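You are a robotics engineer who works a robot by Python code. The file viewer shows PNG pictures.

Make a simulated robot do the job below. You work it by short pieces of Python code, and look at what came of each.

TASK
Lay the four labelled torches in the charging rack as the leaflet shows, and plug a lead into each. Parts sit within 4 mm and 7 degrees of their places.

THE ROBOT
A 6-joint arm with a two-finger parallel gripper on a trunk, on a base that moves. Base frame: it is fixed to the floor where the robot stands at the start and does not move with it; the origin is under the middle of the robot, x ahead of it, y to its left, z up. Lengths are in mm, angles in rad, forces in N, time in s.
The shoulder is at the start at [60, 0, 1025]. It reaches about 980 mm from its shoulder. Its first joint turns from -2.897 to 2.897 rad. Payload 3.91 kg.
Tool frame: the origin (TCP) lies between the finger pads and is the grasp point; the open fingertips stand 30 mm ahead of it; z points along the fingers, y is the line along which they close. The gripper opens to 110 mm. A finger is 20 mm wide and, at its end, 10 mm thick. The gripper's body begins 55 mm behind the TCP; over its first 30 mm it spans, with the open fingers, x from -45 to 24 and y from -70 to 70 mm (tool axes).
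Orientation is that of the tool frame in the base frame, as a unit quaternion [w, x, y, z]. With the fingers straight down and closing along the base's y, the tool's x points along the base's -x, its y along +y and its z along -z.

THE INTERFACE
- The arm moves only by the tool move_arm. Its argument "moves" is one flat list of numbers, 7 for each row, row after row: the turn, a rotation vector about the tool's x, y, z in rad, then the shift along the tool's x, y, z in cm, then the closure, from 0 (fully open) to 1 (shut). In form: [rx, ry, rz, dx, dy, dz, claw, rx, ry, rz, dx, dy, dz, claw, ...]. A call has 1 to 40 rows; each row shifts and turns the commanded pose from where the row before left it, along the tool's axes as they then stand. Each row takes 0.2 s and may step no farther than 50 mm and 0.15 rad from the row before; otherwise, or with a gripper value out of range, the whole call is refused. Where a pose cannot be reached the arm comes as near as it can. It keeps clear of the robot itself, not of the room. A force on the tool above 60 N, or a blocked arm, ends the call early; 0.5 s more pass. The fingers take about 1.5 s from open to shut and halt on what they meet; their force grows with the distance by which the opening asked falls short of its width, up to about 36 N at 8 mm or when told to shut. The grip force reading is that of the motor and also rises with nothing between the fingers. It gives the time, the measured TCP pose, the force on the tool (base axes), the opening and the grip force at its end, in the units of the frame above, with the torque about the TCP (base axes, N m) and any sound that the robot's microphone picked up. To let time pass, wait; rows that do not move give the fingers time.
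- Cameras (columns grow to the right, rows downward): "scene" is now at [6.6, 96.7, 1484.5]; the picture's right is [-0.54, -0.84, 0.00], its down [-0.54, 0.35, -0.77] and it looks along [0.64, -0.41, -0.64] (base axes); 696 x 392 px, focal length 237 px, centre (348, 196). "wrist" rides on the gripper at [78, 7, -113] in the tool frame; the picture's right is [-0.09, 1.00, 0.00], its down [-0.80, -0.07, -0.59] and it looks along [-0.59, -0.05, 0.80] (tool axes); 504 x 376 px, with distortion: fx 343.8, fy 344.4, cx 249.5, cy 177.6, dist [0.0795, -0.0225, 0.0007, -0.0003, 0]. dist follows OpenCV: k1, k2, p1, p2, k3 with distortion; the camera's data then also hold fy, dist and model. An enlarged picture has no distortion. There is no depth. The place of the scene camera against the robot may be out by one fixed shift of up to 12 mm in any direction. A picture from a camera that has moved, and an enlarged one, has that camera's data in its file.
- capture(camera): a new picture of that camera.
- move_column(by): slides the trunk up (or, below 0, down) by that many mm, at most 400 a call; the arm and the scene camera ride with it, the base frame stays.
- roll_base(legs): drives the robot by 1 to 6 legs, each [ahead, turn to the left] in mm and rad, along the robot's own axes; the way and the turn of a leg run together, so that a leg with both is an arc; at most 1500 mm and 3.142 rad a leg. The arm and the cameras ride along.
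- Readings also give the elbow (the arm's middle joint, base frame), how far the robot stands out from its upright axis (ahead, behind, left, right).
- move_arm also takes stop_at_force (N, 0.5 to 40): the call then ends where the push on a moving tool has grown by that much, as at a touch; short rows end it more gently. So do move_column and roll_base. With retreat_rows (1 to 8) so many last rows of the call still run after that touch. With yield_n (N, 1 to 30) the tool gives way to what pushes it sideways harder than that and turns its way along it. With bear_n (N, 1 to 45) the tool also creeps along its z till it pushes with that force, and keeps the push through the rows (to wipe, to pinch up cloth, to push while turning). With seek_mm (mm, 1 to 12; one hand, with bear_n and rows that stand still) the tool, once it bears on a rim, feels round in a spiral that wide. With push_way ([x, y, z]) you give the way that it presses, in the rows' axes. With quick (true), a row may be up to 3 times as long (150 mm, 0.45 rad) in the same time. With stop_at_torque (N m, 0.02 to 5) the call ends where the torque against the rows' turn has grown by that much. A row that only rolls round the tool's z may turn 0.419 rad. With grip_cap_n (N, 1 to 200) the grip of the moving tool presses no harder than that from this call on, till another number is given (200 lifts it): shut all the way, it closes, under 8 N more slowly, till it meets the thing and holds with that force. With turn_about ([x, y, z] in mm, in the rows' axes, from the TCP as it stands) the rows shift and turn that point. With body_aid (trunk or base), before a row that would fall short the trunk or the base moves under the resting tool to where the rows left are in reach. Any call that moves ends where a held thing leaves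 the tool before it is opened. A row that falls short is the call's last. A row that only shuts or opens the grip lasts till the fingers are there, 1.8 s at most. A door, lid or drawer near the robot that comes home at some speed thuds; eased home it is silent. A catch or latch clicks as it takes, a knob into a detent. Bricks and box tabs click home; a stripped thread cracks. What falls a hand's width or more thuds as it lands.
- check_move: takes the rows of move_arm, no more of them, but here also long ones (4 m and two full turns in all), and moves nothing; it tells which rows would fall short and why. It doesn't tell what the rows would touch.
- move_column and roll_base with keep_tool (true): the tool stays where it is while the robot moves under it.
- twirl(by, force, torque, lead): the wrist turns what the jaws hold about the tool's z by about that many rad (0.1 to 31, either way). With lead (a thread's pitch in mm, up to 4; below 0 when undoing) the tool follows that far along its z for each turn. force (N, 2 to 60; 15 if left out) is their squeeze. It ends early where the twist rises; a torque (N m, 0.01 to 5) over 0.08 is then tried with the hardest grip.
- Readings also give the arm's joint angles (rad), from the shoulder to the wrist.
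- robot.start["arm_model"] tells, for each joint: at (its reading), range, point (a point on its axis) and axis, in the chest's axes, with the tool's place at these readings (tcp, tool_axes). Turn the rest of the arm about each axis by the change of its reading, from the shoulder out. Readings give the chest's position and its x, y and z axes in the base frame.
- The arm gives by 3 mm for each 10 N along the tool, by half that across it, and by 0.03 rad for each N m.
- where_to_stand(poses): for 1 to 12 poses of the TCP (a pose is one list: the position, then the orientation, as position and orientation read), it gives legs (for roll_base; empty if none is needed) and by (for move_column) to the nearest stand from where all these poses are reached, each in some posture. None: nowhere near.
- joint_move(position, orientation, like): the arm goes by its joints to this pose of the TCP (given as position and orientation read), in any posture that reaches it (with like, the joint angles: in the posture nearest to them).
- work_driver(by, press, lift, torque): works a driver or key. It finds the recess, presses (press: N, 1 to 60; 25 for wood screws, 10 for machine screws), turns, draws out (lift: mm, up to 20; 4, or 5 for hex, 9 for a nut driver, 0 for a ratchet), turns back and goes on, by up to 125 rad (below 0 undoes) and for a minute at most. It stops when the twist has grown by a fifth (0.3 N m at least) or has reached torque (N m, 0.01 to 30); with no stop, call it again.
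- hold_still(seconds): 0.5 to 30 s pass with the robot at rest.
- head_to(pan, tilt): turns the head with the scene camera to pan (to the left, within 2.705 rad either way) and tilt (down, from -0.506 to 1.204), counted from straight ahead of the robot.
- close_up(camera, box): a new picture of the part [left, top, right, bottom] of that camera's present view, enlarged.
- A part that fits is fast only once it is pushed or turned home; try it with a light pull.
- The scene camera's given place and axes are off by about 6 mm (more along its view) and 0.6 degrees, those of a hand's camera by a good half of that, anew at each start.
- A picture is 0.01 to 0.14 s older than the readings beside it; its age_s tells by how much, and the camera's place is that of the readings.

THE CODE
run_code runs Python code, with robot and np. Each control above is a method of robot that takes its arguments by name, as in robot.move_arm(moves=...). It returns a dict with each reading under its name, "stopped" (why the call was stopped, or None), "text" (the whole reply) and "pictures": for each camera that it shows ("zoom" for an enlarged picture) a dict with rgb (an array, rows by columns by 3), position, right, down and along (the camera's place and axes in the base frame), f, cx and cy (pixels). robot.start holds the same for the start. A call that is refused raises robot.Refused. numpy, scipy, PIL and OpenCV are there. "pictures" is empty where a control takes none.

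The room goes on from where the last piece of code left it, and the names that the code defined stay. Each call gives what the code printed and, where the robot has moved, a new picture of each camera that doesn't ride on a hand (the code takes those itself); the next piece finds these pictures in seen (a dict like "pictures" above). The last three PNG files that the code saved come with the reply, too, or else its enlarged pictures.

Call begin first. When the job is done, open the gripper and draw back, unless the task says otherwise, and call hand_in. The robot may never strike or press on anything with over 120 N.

Request:
begin()

```text
The code runs in /workdir/runs/start0.
t: 0.0
position: [432.4, -211.0, 1077.6]
orientation: [0.001, 0.001, 1.0, 0.0]
ft_force: [0.3, 0.1, -1.1]
ft_torque: [-0.02, 0.01, 0.0]
finger_gap: 110.2
grip_force: 0.1
joint angles: [0.513, 0.11, 0.0, 1.934, 0.0, 1.098, -0.513]
elbow: [133.9, -41.0, 1420.6]
trunk travel left (down, up): [-450.0, 160.0]
robot x, y, heading: [1.1, 3.1, -0.001]
stands out: [488.0, 260.0, 263.0, 280.0]
chest position: [-0.2, -0.1, 1025.5]
chest axes: [[1.0, 0.0001, -0.0001], [-0.0001, 1.0, 0.0], [0.0001, 0.0, 1.0]]
head pan, tilt: [-0.571, 0.7]
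at 0 s; pictures: scene
```

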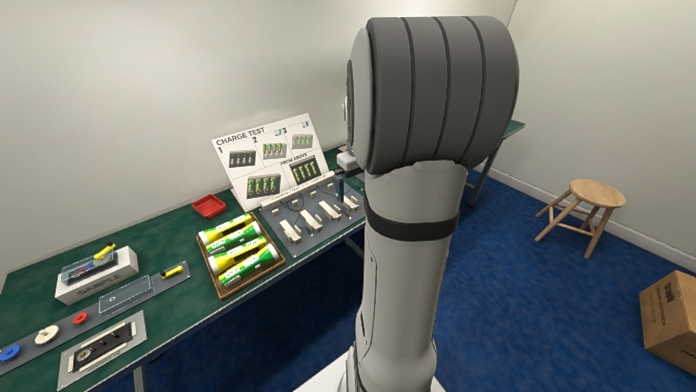

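```python
from PIL import Image
import json
print(robot.start.keys())
print(robot.start['arm_model'])
def save(p,name):
    Image.fromarray(np.asarray(p['rgb']).astype(np.uint8)).save(name)
r=robot.close_up(camera='scene',box=[200,105,340,215]); print(r['text']); z1=r['pictures']['zoom']; save(z1,'a.png'); print(z1['rgb'].shape, {k:v for k,v in z1.items() if k!='rgb'})
r=robot.close_up(camera='scene',box=[250,165,380,265]); z2=r['pictures']['zoom']; save(z2,'b.png')
r=robot.close_up(camera='scene',box=[180,200,300,305]); z3=r['pictures']['zoom']; save(z3,'c.png')
```

```text
dict_keys(['stopped', 'text', 't', 'position', 'orientation', 'ft_force', 'ft_torque', 'finger_gap', 'grip_force', 'joint angles', 'elbow', 'trunk travel left (down, up)', 'robot x, y, heading', 'stands out', 'chest position', 'chest axes', 'head pan, tilt', 'pictures', 'arm_model'])
{'at': [0.5133, 0.10996, 0.0, 1.9347, 0.0, 1.09694, -0.51348], 'range': [[-2.86234, 2.86234], [-1.46608, 2.05949], [0.0, 0.0], [0.03491, 2.56563], [-2.86234, 2.86234], [-2.00713, 2.00713], [-3.00197, 3.00197]], 'point': [[59.9, 0.0, -159.8], [59.9, 0.0, 0.2], [71.4, -6.5, 119.4], [130.9, -40.0, 393.6], [237.7, -100.2, 373.2], [432.7, -210.2, 258.4], [432.7, -210.2, 188.4]], 'axis': [[0.0001, 0.0, -1.0], [0.4911, 0.8711, 0.0], [0.0, 0.0, 0.0], [0.4911, 0.8711, 0.0], [0.7752, -0.437, -0.4562], [0.4911, 0.8711, 0.0], [0.0001, -0.0001, -1.0]], 'slides': [False, False, False, False, False, False, False], 'tcp': [432.7, -210.2, 53.4], 'tool_axes': [[-1.0, -0.0001, -0.0001], [-0.0001, 1.0, -0.0001], [0.0001, -0.0001, -1.0]]}
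3.56 times; it has an f, cx and cy of its own
(392, 696, 3) {'position': array([   6.6,   96.7, 1484.5]), 'right': array([-0.5401, -0.8416,  0.    ]), 'down': array([-0.542 ,  0.3478, -0.765 ]), 'along': array([ 0.6439, -0.4132, -0.644 ]), 'f': 845.9, 'cx': 626.0, 'cy': 324.3, 'age_s': 0.045}
at 0 s; pictures: a.png, b.png, c.png
```

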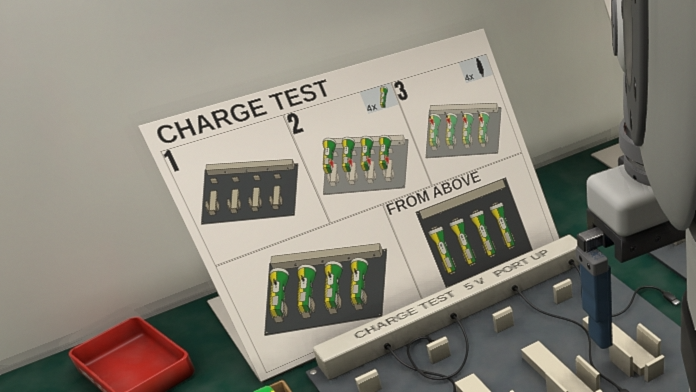

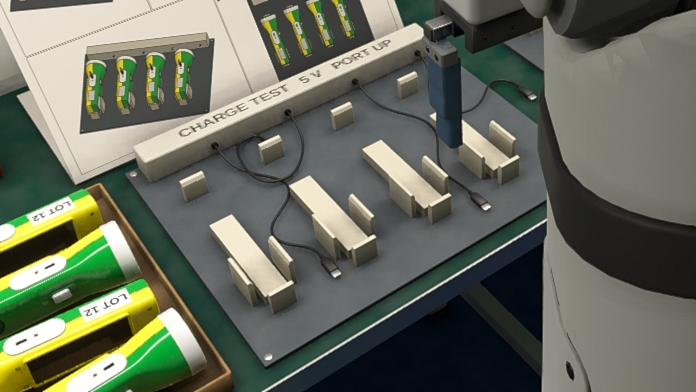

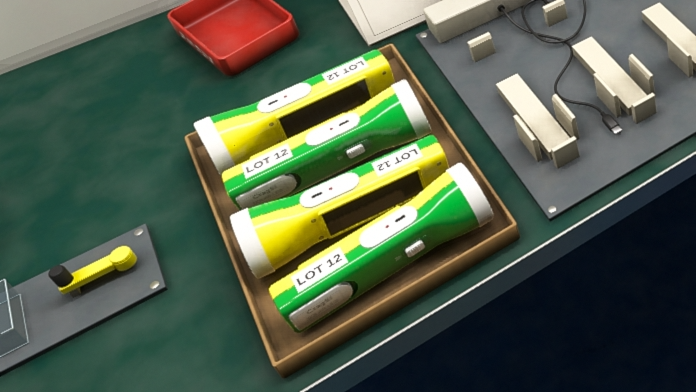

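```python
r=robot.close_up(camera='scene',box=[252,122,322,167]); save(r['pictures']['zoom'],'a.png')
r=robot.close_up(camera='scene',box=[236,162,296,202]); save(r['pictures']['zoom'],'b.png')
r=robot.close_up(camera='scene',box=[280,150,330,190]); save(r['pictures']['zoom'],'c.png')
r=robot.capture(camera='wrist'); print(r['text']); w=r['pictures']['wrist']; print({k:v for k,v in w.items() if k!='rgb'})
```

```text
taken
{'position': array([ 353.5, -204.7, 1192.2]), 'right': array([8.700e-02, 9.962e-01, 2.000e-04]), 'down': array([ 0.8012, -0.07  ,  0.5942]), 'along': array([ 0.592 , -0.0515, -0.8042]), 'f': 343.8, 'cx': 249.5, 'cy': 177.6, 'fy': 344.4, 'dist': array([ 0.0795, -0.0225,  0.0007, -0.0003,  0.    ]), 'model': 'radial', 'age_s': 0.029}
at 0 s; pictures: a.png, b.png, c.png
```

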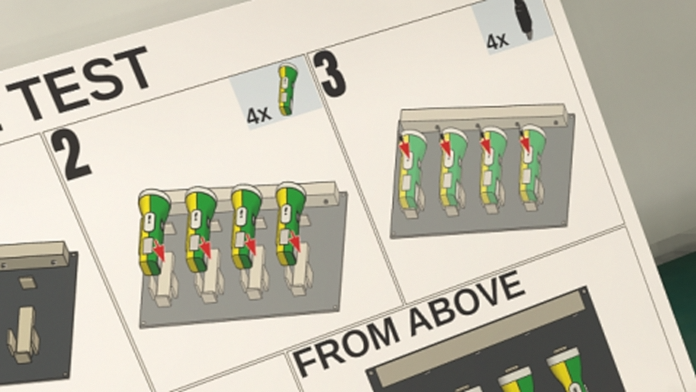

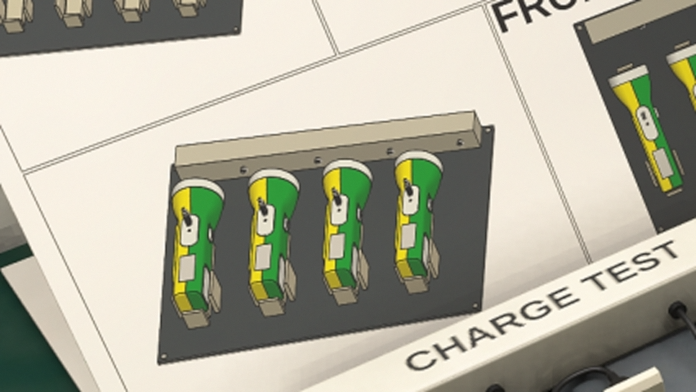

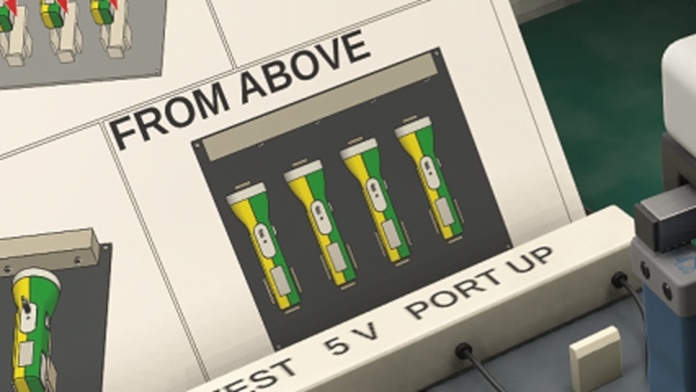

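```python
save(w,'a.png')
```

```text
at 0 s; pictures: a.png
```

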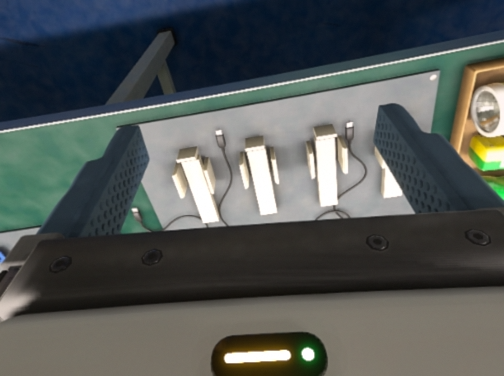

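```python
import cv2, time
from scipy.spatial.transform import Rotation as Rot
np.set_printoptions(precision=2,suppress=True,linewidth=150)
S={'last':robot.start}
def q2R(q): return Rot.from_quat([q[1],q[2],q[3],q[0]]).as_matrix()
def R2q(R):
    q=Rot.from_matrix(R).as_quat(); return [float(q[3]),float(q[0]),float(q[1]),float(q[2])]
def ray(p,u,v):
    if 'dist' in p and p['dist'] is not None and np.any(p['dist']):
        K=np.array([[p['f'],0,p['cx']],[0,p.get('fy',p['f']),p['cy']],[0,0,1.]])
        x,y=cv2.undistortPoints(np.array([[[u,v]]],float),K,np.array(p['dist'],float))[0,0]
    else:
        x=(u-p['cx'])/p['f']; y=(v-p['cy'])/p.get('fy',p['f'])
    d=x*np.array(p['right'])+y*np.array(p['down'])+np.array(p['along'])
    return np.array(p['position'],float), d/np.linalg.norm(d)
def onz(p,u,v,z):
    o,d=ray(p,u,v); return o+d*(z-o[2])/d[2]
def proj(p,X):
    X=np.atleast_2d(np.array(X,float))-np.array(p['position'])
    c=np.stack([X@np.array(p['right']),X@np.array(p['down']),X@np.array(p['along'])],1)
    K=np.array([[p['f'],0,p['cx']],[0,p.get('fy',p['f']),p['cy']],[0,0,1.]])
    dist=np.array(p['dist'],float) if 'dist' in p and p['dist'] is not None else np.zeros(5)
    uv,_=cv2.projectPoints(c,np.zeros(3),np.zeros(3),K,dist)
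    return uv[:,0,:].squeeze()
def tri(obs):
    A=np.zeros((3,3));b=np.zeros(3)
    rs=[ray(*o) for o in obs]
    for o,d in rs:
        M=np.eye(3)-np.outer(d,d);A+=M;b+=M@o
    X=np.linalg.solve(A,b)
    return X,[float(np.linalg.norm(np.cross(X-o,d))) for o,d in rs]
print(tri([(z2,268,357),(w,433,76)]))
print(tri([(z2,336,273),(w,350,124)]))
print(tri([(z2,486,207),(w,219,132)]))
print(tri([(z2,532,97),(w,135,210)]))
print(robot.start['text'])
```

```text
(array([513.41, -12.88, 808.69]), [0.08350270711625889, 0.08350270711628202])
(array([ 558.99, -101.32,  818.93]), [0.09575129557570916, 0.09575129557581973])
(array([ 548.09, -259.06,  830.12]), [1.7216830874063311, 1.7216830874063036])
(array([ 639.39, -378.85,  855.39]), [0.8834952544750394, 0.8834952544749453])
t: 0.0
position: [432.4, -211.0, 1077.6]
orientation: [0.001, 0.001, 1.0, 0.0]
ft_force: [0.3, 0.1, -1.1]
ft_torque: [-0.02, 0.01, 0.0]
finger_gap: 110.2
grip_force: 0.1
joint angles: [0.513, 0.11, 0.0, 1.934, 0.0, 1.098, -0.513]
elbow: [133.9, -41.0, 1420.6]
trunk travel left (down, up): [-450.0, 160.0]
robot x, y, heading: [1.1, 3.1, -0.001]
stands out: [488.0, 260.0, 263.0, 280.0]
chest position: [-0.2, -0.1, 1025.5]
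chest axes: [[1.0, 0.0001, -0.0001], [-0.0001, 1.0, 0.0], [0.0001, 0.0, 1.0]]
head pan, tilt: [-0.571, 0.7]
at 0 s; pictures: none, as the robot has not moved
```

```python
import pickle
R0=np.array([[-1.,0,0],[0,1,0],[0,0,-1]])
def Rz(a): return Rot.from_rotvec([0,0,a]).as_matrix()
def Ry(a): return Rot.from_rotvec([0,a,0]).as_matrix()
def Rx(a): return Rot.from_rotvec([a,0,0]).as_matrix()
D=np.pi/180
S['claw']=0.0
def upd(r):
    if 'position' in r and r['position'] is not None: S['last']=r
    return r
def cur():
    r=S['last']; return np.array(r['position'],float), q2R(r['orientation'])
def rows_to(p0,Ra,p1,Rb,claw,step=30,astep=0.1,nmin=1):
    rv=Rot.from_matrix(Ra.T@Rb).as_rotvec()
    n=int(max(nmin,np.ceil(np.linalg.norm(p1-p0)/step),np.ceil(np.linalg.norm(rv)/astep)))
    rows=[];R=Ra.copy();dR=Rot.from_rotvec(rv/n).as_matrix()
    for i in range(n):
        d=R.T@(p1-p0)/n
        rows.append(list(rv/n)+list(d/10)+[claw]);R=R@dR
    return rows
def flat(rows): return [float(x) for r in rows for x in r]
def show(r):
    print('t',r.get('t'),'pos',r.get('position'),'q',r.get('orientation'),'F',r.get('ft_force'),'T',r.get('ft_torque'),'gap',r.get('finger_gap'),'gf',r.get('grip_force'),'stop',r.get('stopped'))
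def goto(p,R=None,claw=None,step=30,astep=0.1,nmin=1,verbose=True,**kw):
    p0,Ra=cur()
    if R is None: R=Ra
    if claw is None: claw=S['claw']
    S['claw']=claw
    rows=rows_to(p0,Ra,np.array(p,float),R,claw,step,astep,nmin)
    for i in range(0,len(rows),40):
        r=upd(robot.move_arm(moves=flat(rows[i:i+40]),**kw))
        if r['stopped']: break
    if verbose:
        show(r); p2,R2=cur(); print('   err',p2-np.array(p),Rot.from_matrix(R2@R.T).as_rotvec()/D,'J',r['joint angles'])
    return r
def chk(p,R=None):
    p0,Ra=cur()
    if R is None: R=Ra
    rows=rows_to(p0,Ra,np.array(p,float),R,S['claw'],100,0.3)
    return robot.check_move(moves=flat(rows))['text']
PICS={}
def cap(name=None,fn=None):
    r=robot.capture(camera='wrist'); p=r['pictures']['wrist']; p['tp'],p['tR']=cur()
    if name: PICS[name]=p
    if fn: save(p,fn)
    return p
def zoom(box,name=None,fn=None,camera='wrist'):
    r=robot.close_up(camera=camera,box=[int(round(b)) for b in box]); p=r['pictures']['zoom']; p['tp'],p['tR']=cur()
    if name: PICS[name]=p
    if fn: save(p,fn)
    return p
Rs=R0@Ry(20*D)
print(Rs)
print(chk([560,-190,1060],Rs))
```

```text
[[-0.94  0.   -0.34]
 [ 0.    1.    0.  ]
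 [ 0.34  0.   -0.94]]
every row is in reach
at 0 s; pictures: scene
```

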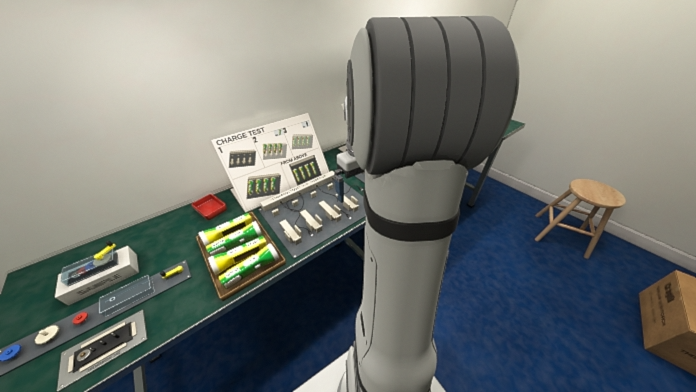

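```python
print(onz(seen['scene'],238,212,800))
goto([610,-190,1060],Rs)
p=cap('r1','a.png')
zoom([0,0,270,215],'r1a','b.png'); zoom([230,0,500,215],'r1b','c.png')
```

```text
[850.59  96.9  800.  ]
t 1.7 pos [608.7, -188.1, 1059.9] q [-0.174, 0.001, 0.985, 0.001] F [0.2, -0.6, 0.1] T [-0.02, -0.04, -0.02] gap 110.2 gf 0.0 stop None
   err [-1.3  1.9 -0.1] [ 0.09  0.04 -0.13] J [0.295, 0.675, 0.0, 1.161, -0.098, 1.641, -0.284]
at 2 s; pictures: scene, a.png, b.png, c.png
```

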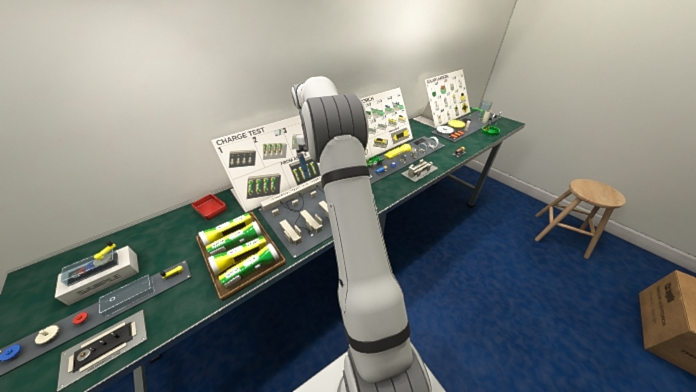

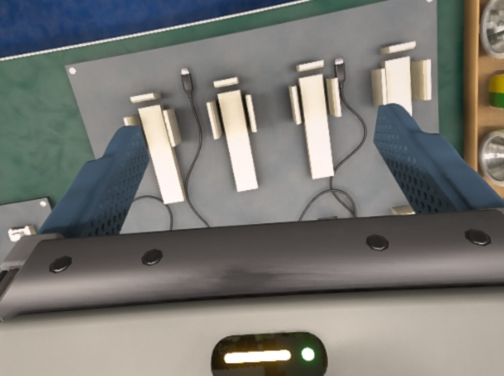

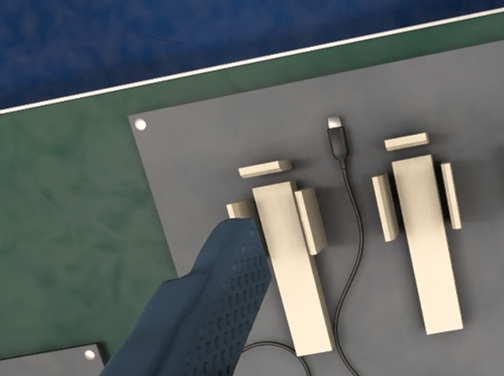

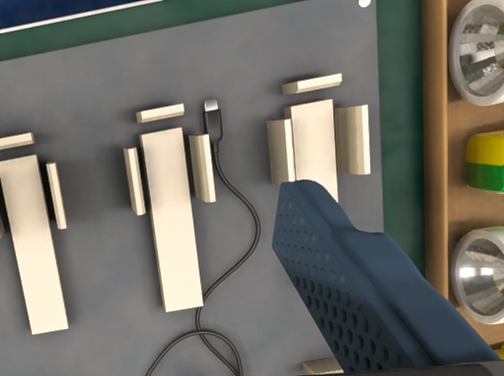

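```python
goto([660,-190,1060],R0@Ry(8*D))
p=cap('r2','a.png')
zoom([0,0,270,215],'r2a','b.png'); zoom([230,0,500,215],'r2b','c.png')
```

```text
t 3.0 pos [660.4, -190.0, 1059.4] q [-0.072, -0.003, 0.997, 0.0] F [0.1, 0.0, -0.7] T [0.01, -0.01, 0.03] gap 110.2 gf 0.0 stop None
   err [ 0.4  0.  -0.6] [0.02 0.26 0.34] J [0.291, 0.709, 0.0, 1.073, -0.044, 1.497, -0.29]
at 3 s; pictures: scene, a.png, b.png, c.png
```

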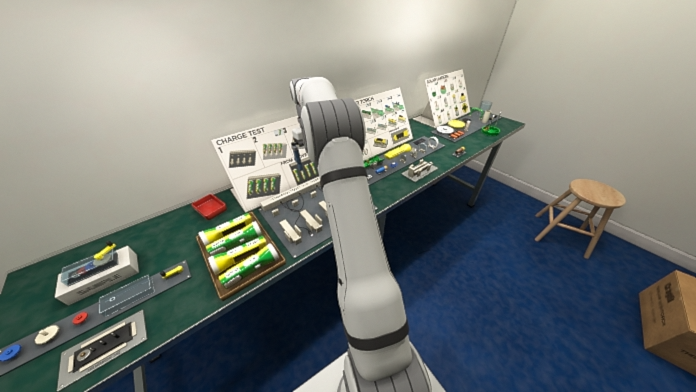

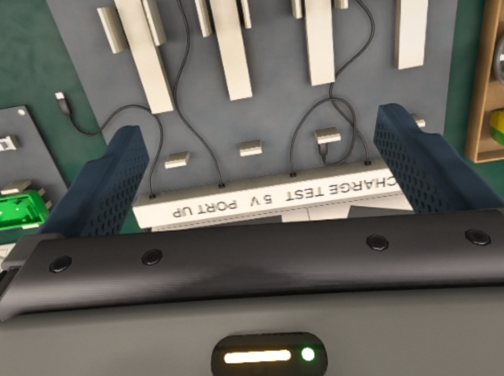

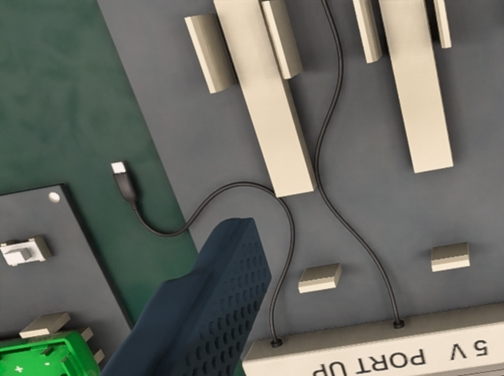

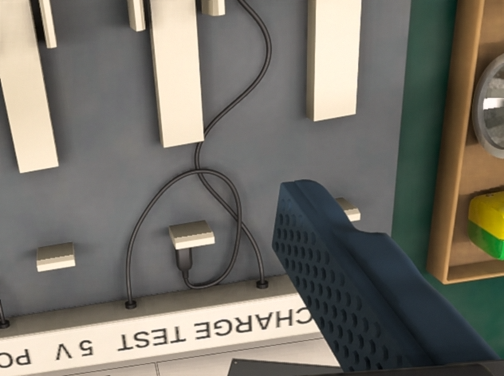

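```python
print(onz(seen['scene'],240,250,830))
goto([640,130,1070],R0@Ry(20*D))
p=cap('t1','a.png')
zoom([110,0,390,215],'t1a','b.png')
goto([700,130,1070],R0@Ry(16*D))
p=cap('t2')
zoom([110,0,390,215],'t2a','c.png')
```

```text
[619.73 135.83 830.  ]
t 5.6 pos [641.2, 129.1, 1069.8] q [-0.172, 0.002, 0.985, -0.001] F [-0.5, -0.3, 0.3] T [0.02, 0.01, 0.0] gap 110.2 gf 0.1 stop None
   err [ 1.2 -0.9 -0.2] [-0.15 -0.19 -0.21] J [-0.197, 0.723, 0.0, 1.049, 0.065, 1.71, 0.197]
t 6.5 pos [701.4, 132.1, 1071.3] q [-0.138, 0.001, 0.99, 0.002] F [0.2, 0.1, 0.5] T [0.0, -0.01, 0.02] gap 110.2 gf 0.1 stop None
   err [1.4 2.1 1.3] [ 0.21 -0.13 -0.15] J [-0.185, 0.909, 0.0, 0.688, 0.054, 1.817, 0.194]
at 6 s; pictures: scene, a.png, b.png, c.png
```

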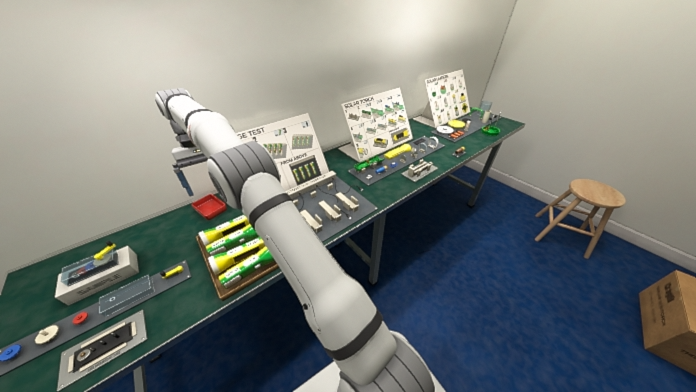

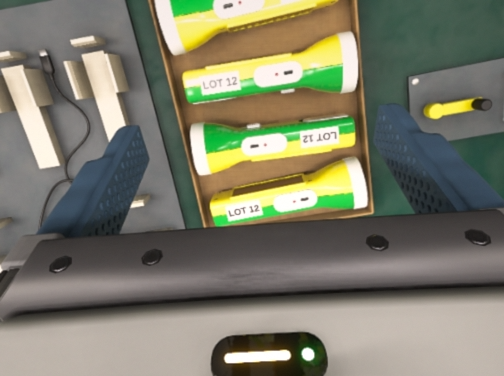

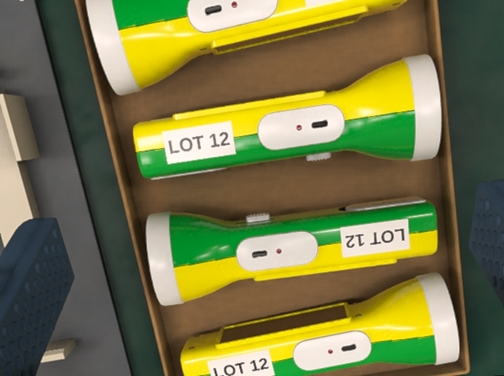

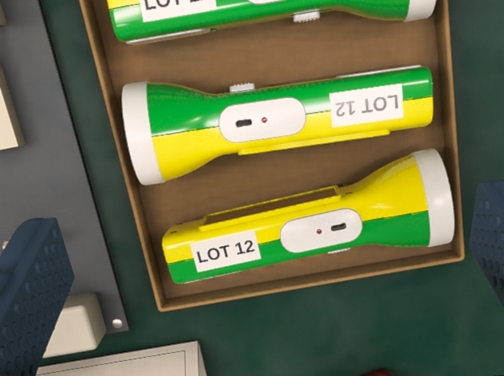

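```python
w['tp']=np.array(robot.start['position']);w['tR']=q2R(robot.start['orientation']);PICS['w0']=w
def camR(p): return np.stack([p['right'],p['down'],p['along']],1)
np.set_printoptions(precision=4)
for k in ['w0','r1','r2','t1','t2']:
    p=PICS[k]
    print(k,p['tR'].T@(p['position']-p['tp']),Rot.from_matrix(p['tR'].T@camR(p)).as_rotvec()/D)
for i in range(3):
    r=upd(robot.move_arm(moves=[0,0,0,0,0,0,0]*2)); show(r); p=cap(); print(p['position'],p['along'],p['right'], r['joint angles'],r['chest position'])
print(r['text'])
np.set_printoptions(precision=2)
```

```text
w0 [  78.6831    6.1424 -114.7576] [-27.5407 -29.9875  91.3566]
r1 [  79.8969    7.1359 -114.5478] [-27.5462 -30.1784  91.4886]
r2 [  77.5693    6.6146 -115.5508] [-27.5037 -30.1866  91.585 ]
t1 [  79.301     6.6132 -114.7325] [-27.6    -30.1893  91.4653]
t2 [  78.0196    6.1696 -113.467 ] [-27.4307 -30.1957  91.5426]
t 7.0 pos [701.9, 130.9, 1071.7] q [-0.138, 0.001, 0.99, 0.002] F [0.7, -0.4, 0.0] T [-0.01, 0.0, -0.03] gap 110.2 gf 0.1 stop None
[ 657.3  137.4 1202.7] [ 0.3486 -0.0517 -0.9358] [ 0.087   0.996  -0.0227] [-0.185, 0.908, 0.0, 0.693, 0.054, 1.813, 0.192] [-0.0, -0.1, 1025.5]
t 7.5 pos [701.8, 130.9, 1071.7] q [-0.138, 0.001, 0.99, 0.002] F [0.7, 0.6, 0.2] T [-0.01, -0.02, 0.02] gap 110.2 gf 0.0 stop None
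[ 657.1  137.4 1202.8] [ 0.3486 -0.0517 -0.9358] [ 0.0869  0.996  -0.0227] [-0.185, 0.908, 0.0, 0.693, 0.054, 1.813, 0.192] [-0.0, -0.1, 1025.5]
t 8.0 pos [701.8, 130.9, 1071.7] q [-0.139, 0.001, 0.99, 0.002] F [0.0, -0.2, 0.5] T [0.0, 0.0, 0.02] gap 110.2 gf 0.0 stop None
[ 657.1  137.4 1202.7] [ 0.3486 -0.0517 -0.9358] [ 0.0869  0.996  -0.0227] [-0.185, 0.908, 0.0, 0.693, 0.054, 1.813, 0.192] [-0.0, -0.1, 1025.5]
t: 8.0
position: [701.8, 130.9, 1071.7]
orientation: [-0.139, 0.001, 0.99, 0.002]
ft_force: [0.0, -0.2, 0.5]
mean force: [0.02, 0.23, -0.3]
ft_torque: [0.0, 0.0, 0.02]
finger_gap: 110.2
grip_force: 0.0
joint angles: [-0.185, 0.908, 0.0, 0.693, 0.054, 1.813, 0.192]
elbow: [394.9, 62.0, 1243.2]
joints allow a turn about the tool's z of: [2.793, -3.142]
trunk travel left (down, up): [-450.0, 160.0]
robot x, y, heading: [1.1, 3.1, -0.001]
stands out: [812.0, 260.0, 263.0, 263.0]
chest position: [-0.0, -0.1, 1025.5]
chest axes: [[1.0, 0.0, -0.0003], [0.0, 1.0, 0.0], [0.0003, 0.0, 1.0]]
head pan, tilt: [-0.571, 0.7]
at 8 s; pictures: scene
```

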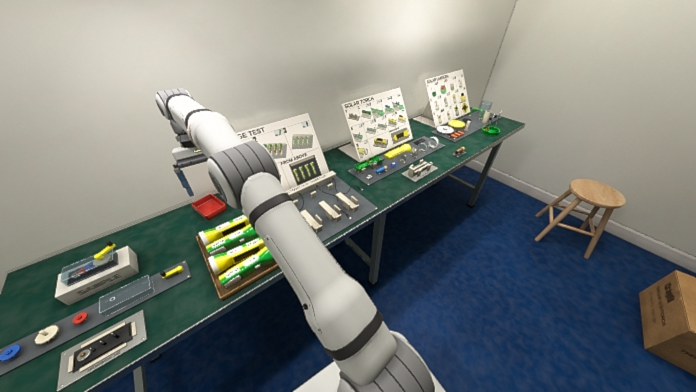

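```python
P=PICS
print(tri([(P['t1a'],279,251),(P['t2a'],264,120)]))
print(tri([(P['t1a'],331,351),(P['t2a'],319,231)]))
print(tri([(P['r1b'],365,1),(w,433,76),(z2,268,357)]))
for nm,pp,u,v,z in [('L1','t1a',234,5,855),('L2','t1a',299,128,855),('S2','r1a',140,124,808),('S3','t2a',118,324,808),('S4','r1a',90,355,808),('S5','t1',416,81,808)]:
    print(nm,onz(P[pp],u,v,z))
t=time.time()
p=zoom([230,20,314,83],None,'a.png'); print(time.time()-t, p['f'],p['rgb'].shape)
```

```text
(array([678.24, 135.07, 839.81]), [0.1484437258139416, 0.14844372581385268])
(array([744.42, 162.94, 841.11]), [0.006183083748059139, 0.006183083747997779])
(array([515.88, -11.61, 805.99]), [2.2097361169282763, 1.3479333659631296, 1.7179516307017615])
L1 [544.02 121.13 855.  ]
L2 [608.04 150.82 855.  ]
S2 [ 553.06 -380.78  808.  ]
S3 [806.89  22.66 808.  ]
S4 [ 699.5  -450.32  808.  ]
S5 [629.3  300.64 808.  ]
1.7771751880645752 2076.5 (376, 504, 3)
at 8 s; pictures: a.png
```

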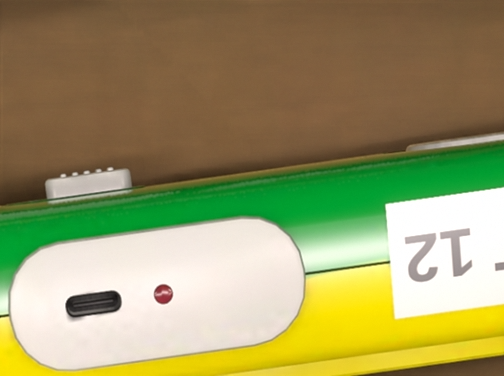

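```python
LM={'L1':onz(P['t1a'],234,5,840),'L2':onz(P['t1a'],299,128,840),'L3':np.array([678.2,135.1,840]),'L4':np.array([744.4,162.9,841]),
'S1':onz(P['r1b'],365,1,795),'S2':onz(P['r1a'],140,124,795),'S3':onz(P['t2a'],118,324,795),'S4':onz(P['r1a'],90,355,795),'S5':onz(P['t1'],416,81,795)}
print(LM)
# mask of the gripper in the wrist picture
def visible(u,v):
    if not(12<u<492 and 10<v<205): return False
    m=np.zeros((376,504),np.uint8)
    cv2.fillPoly(m,[np.array([[118,118],[155,120],[155,175],[125,240],[20,245],[80,155]]),np.array([[370,98],[405,98],[445,130],[504,180],[504,230],[400,230],[368,150]])],1)
    return m[int(v),int(u)]==0
def blob(p,kind,uv,rad):
    im=p['rgb'].astype(float)
    if kind=='L': sc=im[...,0]-0.5*(im[...,1]+im[...,2]); m=((sc>35)&(im[...,1]<0.75*im[...,0]))
    else:
        g=im.min(2); m=g>(np.median(g)+0.5*(np.percentile(g,99.8)-np.median(g)))
    m=cv2.morphologyEx(m.astype(np.uint8),cv2.MORPH_CLOSE,np.ones((5,5),np.uint8))
    cs,_=cv2.findContours(m,cv2.RETR_EXTERNAL,cv2.CHAIN_APPROX_NONE)
    best=None
    for c in cs:
        if len(c)<15: continue
        h=cv2.convexHull(c); 
        if len(h)<6: continue
        M=cv2.moments(h)
        if M['m00']<30: continue
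        cx,cy=M['m10']/M['m00'],M['m01']/M['m00']; (_,_),(a,b),_=cv2.fitEllipse(c)
        if max(a,b)>2.8*rad or max(a,b)<1.2*rad or min(a,b)<0.45*max(a,b): continue
        d=np.hypot(cx-uv[0],cy-uv[1])
        if d<130 and (best is None or d<best[0]): best=(d,cx,cy,a,b)
    return best
OBS=[]
def sight(tag,names=None):
    p=cap(tag); tiles=[]
    for k,X in LM.items():
        if names and k not in names: continue
        if (X-p['position'])@p['along']<50: continue
        u,v=proj(p,X)
        if not visible(u,v): continue
        l=min(max(u-42,0),504-84);t=min(max(v-31,0),376-63)
        z=zoom([l,t,l+84,t+63]); uv=proj(z,X)
        dist=(X-z['position'])@z['along']
        b=blob(z,k[0],uv,(1.5 if k[0]=='L' else 3.2)*z['f']/dist)
        if b: OBS.append((tag,k,{kk:vv for kk,vv in z.items() if kk!='rgb'},b[1],b[2]))
        print(tag,k,uv,None if b is None else np.array(b))
sight('c0')
goto([600,60,1040],R0@Ry(22*D)); sight('c1')
goto([520,-200,1080],R0@Ry(8*D)); sight('c2')
```

```text
{'L1': array([541.38, 120.48, 840.  ]), 'L2': array([608.15, 151.45, 840.  ]), 'L3': array([678.2, 135.1, 840. ]), 'L4': array([744.4, 162.9, 841. ]), 'S1': array([515.88,  -5.15, 795.  ]), 'S2': array([ 552.39, -387.49,  795.  ]), 'S3': array([811.82,  18.86, 795.  ]), 'S4': array([ 703.75, -459.37,  795.  ]), 'S5': array([630.08, 306.03, 795.  ])}
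c0 L3 [253.26 183.54] [  1.38 252.21 182.64  17.19  18.47]
c0 L4 [253.27 184.14] [  2.89 252.66 186.97  15.95  16.45]
c0 S3 [250.   186.35] [  5.36 245.39 183.64  19.07  30.22]
t 9.5 pos [599.5, 59.5, 1040.5] q [-0.191, -0.003, 0.982, 0.0] F [-0.2, -0.1, -0.5] T [0.0, 0.01, -0.01] gap 110.2 gf 0.0 stop None
   err [-0.5 -0.5  0.5] [0.07 0.01 0.34] J [-0.096, 0.613, 0.0, 1.33, 0.035, 1.583, 0.086]
c1 L1 [249.92 185.01] [ 13.82 263.74 185.33  19.08  21.03]
c1 L2 [252.52 185.63] [ 13.54 266.   184.39  17.79  18.99]
c1 L3 [254.41 186.89] [ 13.07 267.29 189.1   16.01  17.43]
c1 S1 [253.76 186.43] [ 24.35 231.23 195.69  31.85  40.65]
t 12.0 pos [519.6, -199.6, 1080.2] q [-0.069, 0.0, 0.998, -0.002] F [0.8, 0.2, -0.1] T [0.0, -0.01, 0.02] gap 110.2 gf 0.1 stop None
   err [-0.4  0.4  0.2] [-0.23 -0.09  0.02] J [0.387, 0.344, 0.0, 1.616, -0.058, 1.309, -0.37]
c2 S1 [256.18 178.63] [ 14.36 250.85 191.97  30.01  43.74]
c2 S2 [250.93 183.73] [ 16.64 263.37 194.79  28.21  36.6 ]
at 12 s; pictures: scene, 045_zoom.png, 048_zoom.png, 049_zoom.png
```

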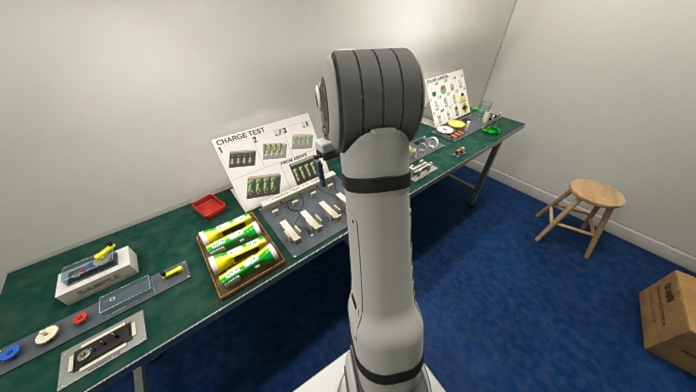

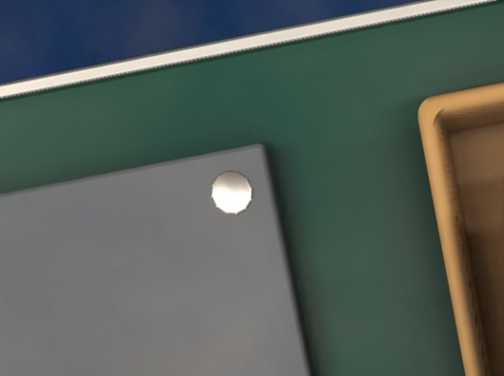

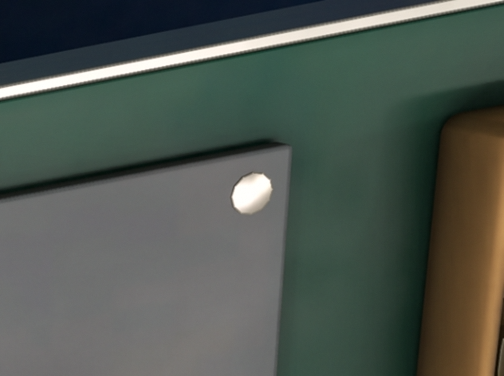

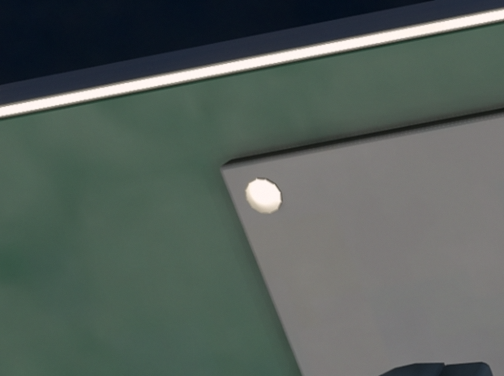

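```python
OBS=[o for o in OBS if o[1][0]=='L']
MC=np.array([78.7,6.5,-114.6]); MR=Rot.from_rotvec(np.array([-27.52,-30.15,91.49])*D).as_matrix()
def lookpose(T,R,d,uv=(255,100)):
    c=np.array([(uv[0]-249.5)/343.8,(uv[1]-177.6)/344.4,1]);c/=np.linalg.norm(c)
    camp=np.array(T,float)-d*(R@MR@c)
    return camp-R@MC
LN=['L1','L2','L3','L4']
T=[640,140,840]
for i,(yaw,tilt,d,tt) in enumerate([(0,0,330,T),(-90,22,330,T),(-90,0,260,T),(-150,22,330,T),(-150,35,250,[600,140,840])]):
    R=Rz(yaw*D)@R0@Ry(tilt*D); pp=lookpose(tt,R,d)
    print(pp, chk(pp,R))
```

```text
[ 586.01  140.36 1027.47] every row is in reach
[ 640.36  119.83 1034.04] every row is in reach
[638.9  165.84 963.39] every row is in reach
[ 622.71  129.61 1034.04] every row is in reach
[558.08 117.31 946.1 ] every row is in reach
at 12 s; pictures: scene
```

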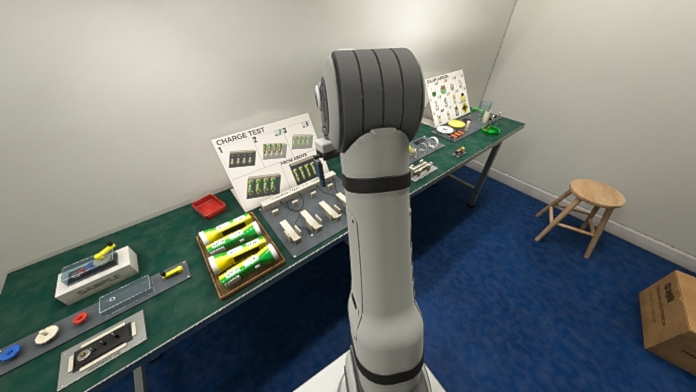

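```python
for i,(yaw,tilt,d,tt) in enumerate([(0,0,330,T),(-90,22,330,T),(-90,0,260,T),(-150,22,330,T),(-150,35,250,[620,140,840]),(-75,40,300,T),(0,25,240,T),(80,22,300,T),(90,0,260,T)]):
    R=Rz(yaw*D)@R0@Ry(tilt*D); pp=lookpose(tt,R,d)
    goto(pp,R); sight('d%d'%i,LN)
save(PICS['d1'],'a.png');save(PICS['d4'],'b.png');save(PICS['d7'],'c.png')
```

```text
t 14.8 pos [587.4, 140.0, 1025.2] q [-0.002, 0.001, 1.0, -0.001] F [0.4, 0.3, 1.4] T [-0.01, -0.02, 0.02] gap 110.2 gf 0.1 stop None
   err [ 1.39 -0.36 -2.27] [-0.11  0.23 -0.11] J [-0.26, 0.433, 0.0, 1.627, -0.002, 1.086, 0.262]
d0 L2 [250.92 185.14] [ 24.85 257.17 209.19  19.99  20.53]
d0 L3 [249.89 182.17] [ 24.7  254.14 206.5   15.08  18.03]
d0 L4 [250.84 182.72] [ 21.53 253.84 204.04  12.28  15.75]
t 18.6 pos [639.0, 119.4, 1035.9] q [-0.134, 0.692, 0.696, 0.136] F [0.0, 0.5, 0.6] T [-0.03, 0.01, 0.01] gap 110.2 gf 0.0 stop None
   err [-1.36 -0.43  1.86] [ 0.02 -0.22  0.29] J [-0.072, 0.518, 0.0, 1.506, 0.429, 1.124, 1.449]
d1 L2 [250.75 185.1 ] [ 28.23 240.61 211.45  18.84  19.66]
d1 L3 [251.91 186.79] [ 27.76 245.42 213.78  18.72  19.31]
d1 L4 [250.76 185.38] [ 28.01 245.59 212.91  19.14  21.  ]
t 19.9 pos [639.8, 166.4, 963.2] q [-0.003, 0.709, 0.706, 0.001] F [-0.2, -0.1, 0.3] T [0.03, -0.02, 0.03] gap 110.2 gf 0.0 stop None
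   err [ 0.9   0.56 -0.19] [ 0.32  0.16 -0.24] J [-0.278, 0.632, 0.0, 1.478, 0.007, 1.031, 1.848]
d2 L2 [252.23 182.26] [ 81.72 257.74 263.79  21.98  25.41]
d2 L3 [253.34 182.43] [ 79.77 258.77 262.01  21.73  24.68]
d2 L4 [252.57 186.77] [ 85.84 256.52 272.52  22.47  30.04]
t 22.6 pos [621.3, 129.2, 1034.2] q [-0.049, 0.947, 0.256, 0.186] F [-0.2, 1.3, 1.2] T [0.02, 0.0, 0.02] gap 110.2 gf 0.2 stop None
   err [-1.41 -0.41  0.16] [-0.03 -0.23  0.23] J [-0.18, 0.34, 0.0, 1.792, 0.209, 0.653, 2.651]
d3 L1 [250.33 183.33] [ 38.74 271.44 215.82  16.37  17.24]
d3 L2 [248.64 184.65] [ 41.12 270.37 219.55  18.48  18.61]
d3 L3 [251.55 185.36] [ 42.57 276.33 219.98  18.98  20.53]
t 23.9 pos [577.6, 117.0, 944.8] q [-0.078, 0.923, 0.245, 0.287] F [0.2, -0.6, -0.5] T [-0.04, -0.01, 0.03] gap 110.2 gf 0.1 stop None
   err [-0.48 -0.31 -1.3 ] [-0.03  0.45 -0.21] J [-0.14, 0.344, 0.0, 2.161, 1.271, 0.225, 1.562]
d4 L2 [253.17 186.19] [ 41.44 292.21 200.1   25.19  26.04]
d4 L3 [253.22 145.69] [ 46.87 299.67 151.94  26.08  27.12]
t 27.2 pos [659.5, 70.6, 991.2] q [-0.269, 0.571, 0.747, 0.21] F [-0.2, 0.7, 0.3] T [0.02, -0.03, 0.01] gap 110.2 gf 0.1 stop None
   err [ 1.45 -1.01  1.68] [-0.   -0.39  0.08] J [0.087, 0.728, 0.0, 1.358, 0.66, 1.379, 0.977]
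d5 L1 [252.17 186.44] [ 11.49 245.91 176.81  19.52  20.9 ]
d5 L2 [249.45 186.56] [ 11.85 244.5  175.79  20.41  21.2 ]
d5 L3 [250.88 185.39] [  8.98 250.63 176.42  20.25  21.42]
d5 L4 [253.77 184.86] [  7.9  256.87 177.59  21.2   21.8 ]
t 30.4 pos [668.1, 140.4, 942.6] q [-0.22, 0.0, 0.976, 0.0] F [0.2, 0.0, -0.1] T [-0.01, 0.04, 0.02] gap 110.2 gf 0.1 stop None
   err [-0.18  1.91 -0.16] [0.   0.41 0.  ] J [-0.201, 0.96, 0.0, 0.97, 0.086, 1.646, 0.188]
d6 L2 [248.94 182.37] [ 36.4  249.62 145.97  27.49  29.63]
d6 L3 [253.69 185.67] [ 21.08 251.27 164.72  25.02  25.43]
t 33.6 pos [643.1, 162.0, 1003.6] q [-0.146, -0.632, 0.751, -0.124] F [0.3, 0.3, -0.5] T [0.01, 0.01, 0.0] gap 110.2 gf 0.1 stop None
   err [-0.82  1.3  -0.46] [-0.1  -0.08  0.18] J [-0.379, 0.702, 0.0, 1.278, -0.332, 1.382, -0.92]
d7 L1 [252.78 184.77] [ 44.62 296.46 175.7   21.78  24.63]
d7 L2 [251.08 186.11] [ 42.16 292.69 179.36  21.17  21.75]
d7 L3 [252.2  186.75] [ 35.05 286.83 181.28  20.68  21.47]
t 35.0 pos [641.5, 111.9, 961.9] q [0.002, -0.706, 0.709, -0.003] F [0.1, 0.3, -0.4] T [0.0, -0.02, 0.01] gap 110.2 gf 0.0 stop None
   err [ 0.4  -2.26 -1.49] [-0.08 -0.4  -0.24] J [-0.192, 0.6, 0.0, 1.532, -0.003, 1.002, -1.374]
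d8 L1 [255.26 185.91] [ 74.44 320.35 222.03  22.65  30.24]
d8 L2 [249.99 185.2 ] [ 68.65 309.78 218.94  21.25  24.53]
d8 L3 [249.42 182.16] [ 64.76 303.99 217.05  21.7   24.8 ]
at 35 s; pictures: scene, a.png, b.png, c.png
```

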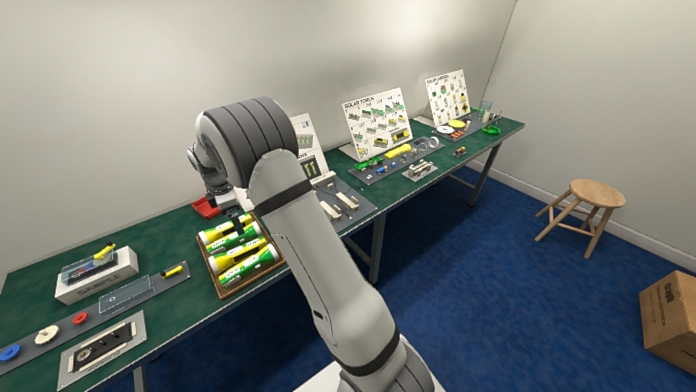

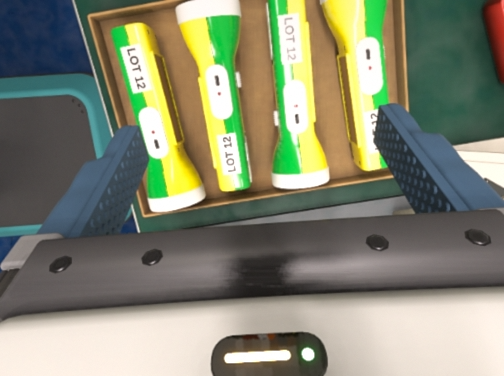

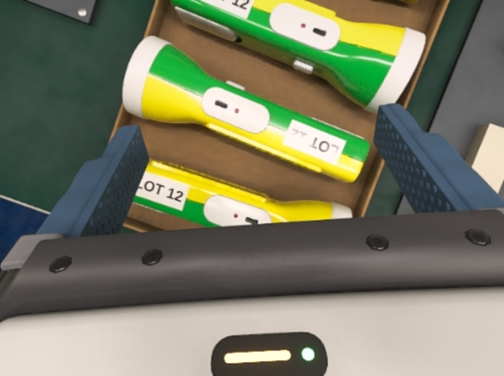

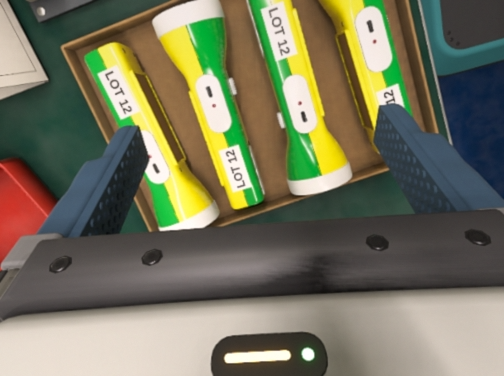

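```python
from scipy.optimize import least_squares
def corr(p,x):
    q=dict(p); C=camR(p); C2=C@Rot.from_rotvec(x[3:6]).as_matrix()
    q['position']=np.array(p['position'])+C@x[:3]; q['right'],q['down'],q['along']=C2.T
    return q
def res(x,fs=False):
    out=[]
    for tag,k,z,u,v in OBS:
        X=x[7+3*LN.index(k):10+3*LN.index(k)]
        q=corr(z,x); c=camR(q).T@(X-q['position'])
        s=1+x[6]*fs
        out+= [((u-z['cx'])/z['f']/s*c[2]-c[0]),((v-z['cy'])/z['f']/s*c[2]-c[1])]
    return np.array(out)
x0=np.concatenate([np.zeros(7)]+[LM[k] for k in LN])
for fs in (True,False):
    sol=least_squares(res,x0,args=(fs,),x_scale=np.r_[1,1,1,.003,.003,.003,.003,np.ones(12)])
    x=sol.x; print(x[:3],x[3:6]/D,x[6]*100,x[7:].reshape(4,3),np.std(sol.fun))
for o,e in zip(OBS,sol.fun.reshape(-1,2)): print(o[0],o[1],e,end='; ')
```

```text
[-5.7   1.52 -2.07] [0.22 0.46 0.06] -1.4687290815971203 [[540.29 118.79 853.44]
 [605.34 148.85 854.38]
 [674.38 132.78 854.48]
 [739.8  160.18 854.39]] 0.45878437317681164
[-6.13  2.13 -6.06] [0.33 0.54 0.03] 642.3275061468075 [[540.28 118.68 853.42]
 [605.31 148.8  854.46]
 [674.42 132.77 854.5 ]
 [739.94 160.23 854.08]] 0.46813680424094967
c0 L3 [-0.26  0.76]; c0 L4 [-0.26  0.81]; c1 L1 [0.04 0.13]; c1 L2 [0.2  0.22]; c1 L3 [0.24 0.07]; d0 L2 [ 0.19 -0.53]; d0 L3 [ 0.33 -0.69]; d0 L4 [ 0.33 -0.71]; d1 L2 [-1.06 -0.29]; d1 L3 [-1.   -0.26]; d1 L4 [-0.79 -0.3 ]; d2 L2 [-0.07  0.4 ]; d2 L3 [-0.06  0.36]; d2 L4 [0.17 0.64]; d3 L1 [0.22 0.05]; d3 L2 [ 0.02 -0.42]; d3 L3 [-0.02 -0.36]; d4 L2 [ 0.62 -0.23]; d4 L3 [ 0.61 -0.19]; d5 L1 [ 0.44 -0.03]; d5 L2 [ 0.67 -0.02]; d5 L3 [ 0.39 -0.06]; d5 L4 [ 0.45 -0.17]; d6 L2 [-0.89 -0.39]; d6 L3 [-1.02 -0.46]; d7 L1 [0.04 0.29]; d7 L2 [-0.32  0.84]; d7 L3 [-0.16  0.97]; d8 L1 [ 0.62 -0.13]; d8 L2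 [ 0.12 -0.23]; d8 L3 [ 0.2  -0.07];
at 35 s; pictures: none, as the robot has not moved
```

```python
def mk(al):
    O=[]
    for tag,k,z,u,v in OBS:
        z2_=dict(z); Rt=camR(z)@MR.T
        z2_['position']=(1-al)*np.array(z['position'])+al*(z['tp']+Rt@MC)
        O.append((tag,k,z2_,u,v))
    return O
OB0=list(OBS)
for al in (-0.5,0,0.25,0.5,0.75,1):
    OBS=OB0; OBS=mk(al)
    sol=least_squares(res,x0,args=(False,),x_scale=np.r_[1,1,1,.003,.003,.003,.003,np.ones(12)])
    x=sol.x; print(al,x[:3],x[3:6]/D,x[7:].reshape(4,3)[1],np.std(sol.fun))
OBS=OB0
for k in ['c0','c1','c2']+['d%d'%i for i in range(9)]:
    p=PICS[k]; Rt=camR(p)@MR.T
    print(k,p['position']-Rt@MC-p['tp'],Rot.from_matrix(p['tR'].T@camR(p)).as_rotvec()/D, p['age_s'])
```

```text
-0.5 [-7.15  4.17 -6.73] [ 0.57  0.69 -0.15] [605.19 148.27 856.39] 0.6093658634730149
0 [-6.13  2.13 -6.06] [0.33 0.54 0.03] [605.31 148.8  854.46] 0.46813680424094967
0.25 [-5.62  1.11 -5.72] [0.22 0.46 0.12] [605.37 149.07 853.48] 0.40956451343664174
0.5 [-5.11  0.08 -5.37] [0.1  0.39 0.21] [605.43 149.34 852.51] 0.36445106095436186
0.75 [-4.6  -0.95 -5.02] [-0.02  0.32  0.29] [605.49 149.6  851.54] 0.33826720523499715
1 [-4.1  -1.98 -4.67] [-0.14  0.25  0.38] [605.55 149.87 850.56] 0.3355164140372131
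c0 [-0.37  0.2  -0.77] [-27.55 -30.29  91.47] 0.026
c1 [ 0.07  0.16 -0.19] [-27.43 -30.12  91.48] 0.046
c2 [-0.36 -0.2  -1.43] [-27.58 -30.07  91.55] 0.019
d0 [-0.46  0.01  0.43] [-27.66 -30.16  91.44] 0.026
d1 [-0.47 -0.12  0.  ] [-27.59 -29.99  91.46] 0.035
d2 [ 1.05 -0.92 -0.84] [-27.6  -30.07  91.54] 0.038
d3 [ 1.06 -1.35  0.23] [-27.58 -30.06  91.5 ] 0.028
d4 [ 2.42 -1.11 -0.  ] [-27.51 -30.14  91.48] 0.028
d5 [ 0.14  2.2  -0.78] [-27.7  -30.15  91.41] 0.023
d6 [-2.52 -0.24  0.04] [-27.52 -30.2   91.58] 0.031
d7 [-1.17 -1.37 -0.46] [-27.62 -30.12  91.62] 0.039
d8 [-1.22 -0.18  0.4 ] [-27.68 -30.08  91.55] 0.042
at 35 s; pictures: none, as the robot has not moved
```

```python
def camtool(p):
    Rt=camR(p)@MR.T; return p['position']-Rt@MC, Rt
for tgt,R in [([620,100,1020],Rz(60*D)@R0),([590,60,1020],Rz(20*D)@R0)]:
    r=goto(tgt,R)
    for i in range(3):
        r=robot.capture(camera='wrist'); p=r['pictures']['wrist']
        if i==0: print(r.keys())
        print('cam',camtool(p)[0],r.get('position'),r.get('t'),r.get('joint angles'))
        r=upd(robot.hold_still(seconds=0.5)); print('hold',r['position'],r['t'],r['joint angles'],r['chest position'],r['chest axes'])
```

```text
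t 36.6 pos [619.7, 101.2, 1022.3] q [-0.001, -0.499, 0.866, 0.001] F [0.3, 0.0, 0.5] T [-0.02, 0.02, -0.01] gap 110.2 gf 0.1 stop None
   err [-0.3  1.2  2.3] [ 0.04  0.16 -0.1 ] J [-0.178, 0.489, 0.0, 1.548, 0.002, 1.107, -0.869]
dict_keys(['stopped', 'text', 'taken', 'pictures'])
cam [ 618.86  100.46 1021.78] None None None
hold [619.7, 101.2, 1022.2] 37.1 [-0.178, 0.49, 0.0, 1.548, 0.002, 1.107, -0.871] [-0.1, -0.1, 1025.5] [[1.0, 0.0001, -0.0002], [-0.0001, 1.0, 0.0], [0.0002, 0.0, 1.0]]
cam [ 618.83  100.51 1021.77] None None None
hold [619.8, 101.3, 1022.1] 37.6 [-0.178, 0.49, 0.0, 1.548, 0.002, 1.107, -0.871] [-0.1, -0.1, 1025.5] [[1.0, 0.0001, -0.0002], [-0.0001, 1.0, 0.0], [0.0002, 0.0, 1.0]]
cam [ 618.9   100.54 1021.67] None None None
hold [619.7, 101.3, 1022.1] 38.1 [-0.178, 0.49, 0.0, 1.548, 0.002, 1.107, -0.871] [-0.1, -0.1, 1025.5] [[1.0, 0.0001, -0.0002], [-0.0001, 1.0, 0.0], [0.0002, 0.0, 1.0]]
t 40.1 pos [589.8, 59.9, 1019.9] q [0.0, -0.171, 0.985, 0.002] F [-0.5, -0.8, 0.5] T [0.01, -0.01, 0.02] gap 110.2 gf 0.0 stop None
   err [-0.2 -0.1 -0.1] [ 0.23  0.04 -0.3 ] J [-0.11, 0.41, 0.0, 1.686, 0.005, 1.047, -0.239]
dict_keys(['stopped', 'text', 'taken', 'pictures'])
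cam [ 589.92   59.39 1017.69] None None None
hold [589.8, 59.7, 1020.3] 40.6 [-0.11, 0.41, 0.0, 1.684, 0.005, 1.047, -0.241] [-0.2, -0.1, 1025.5] [[1.0, 0.0001, -0.0001], [-0.0001, 1.0, 0.0], [0.0001, 0.0, 1.0]]
cam [ 589.86   59.17 1018.03] None None None
hold [589.9, 59.7, 1020.2] 41.1 [-0.11, 0.41, 0.0, 1.684, 0.005, 1.047, -0.241] [-0.1, -0.1, 1025.5] [[1.0, 0.0001, -0.0002], [-0.0001, 1.0, 0.0], [0.0002, 0.0, 1.0]]
cam [ 589.95   59.18 1017.91] None None None
hold [589.9, 59.8, 1020.2] 41.6 [-0.11, 0.41, 0.0, 1.684, 0.005, 1.047, -0.241] [-0.1, -0.1, 1025.5] [[1.0, 0.0001, -0.0002], [-0.0001, 1.0, 0.0], [0.0002, 0.0, 1.0]]
at 42 s; pictures: scene
```

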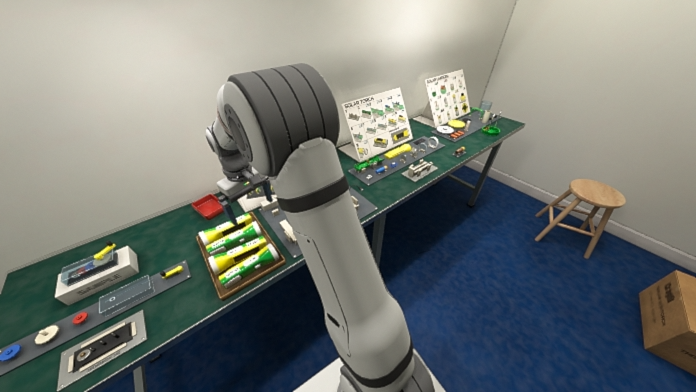

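```python
LOG=[]
def upd(r):
    if 'position' in r and r['position'] is not None:
        S['last']=r; LOG.append({k:r[k] for k in ('t','position','orientation','joint angles','chest position','chest axes','ft_force','finger_gap','robot x, y, heading')})
    return r
def cap(name=None,fn=None):
    r=robot.capture(camera='wrist'); p=r['pictures']['wrist']; p['tp'],p['tR']=cur(); p['log']=len(LOG)-1
    LOG[-1]['cam']=(p['position'].copy(),camR(p))
    if name: PICS[name]=p
    if fn: save(p,fn)
    return p
def zoom(box,name=None,fn=None,camera='wrist'):
    r=robot.close_up(camera=camera,box=[int(round(b)) for b in box]); p=r['pictures']['zoom']; p['tp'],p['tR']=cur(); p['log']=len(LOG)-1
    if camera=='wrist': LOG[-1]['cam']=(p['position'].copy(),camR(p))
    if name: PICS[name]=p
    if fn: save(p,fn)
    return p
R=Rz(90*D)@R0
goto([480,230,1130],R)
sc=robot.capture(camera='scene')['pictures']['scene']; uv=proj(sc,cur()[0]+[0,0,70]); print(uv)
zoom([uv[0]-110,uv[1]-62,uv[0]+110,uv[1]+62],'h1','a.png',camera='scene')
zoom([80,100,180,175],'fL110','b.png'); zoom([345,85,445,160],'fR110','c.png')
```

```text
t 44.6 pos [480.5, 231.6, 1128.1] q [0.001, -0.706, 0.708, -0.001] F [0.7, 0.3, 0.2] T [0.02, 0.02, 0.03] gap 110.2 gf 0.1 stop None
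   err [ 0.5  1.6 -1.9] [-0.   -0.16 -0.16] J [-0.504, 0.195, 0.0, 1.686, -0.002, 1.258, -1.066]
[145.73 201.08]
at 45 s; pictures: scene, a.png, b.png, c.png
```

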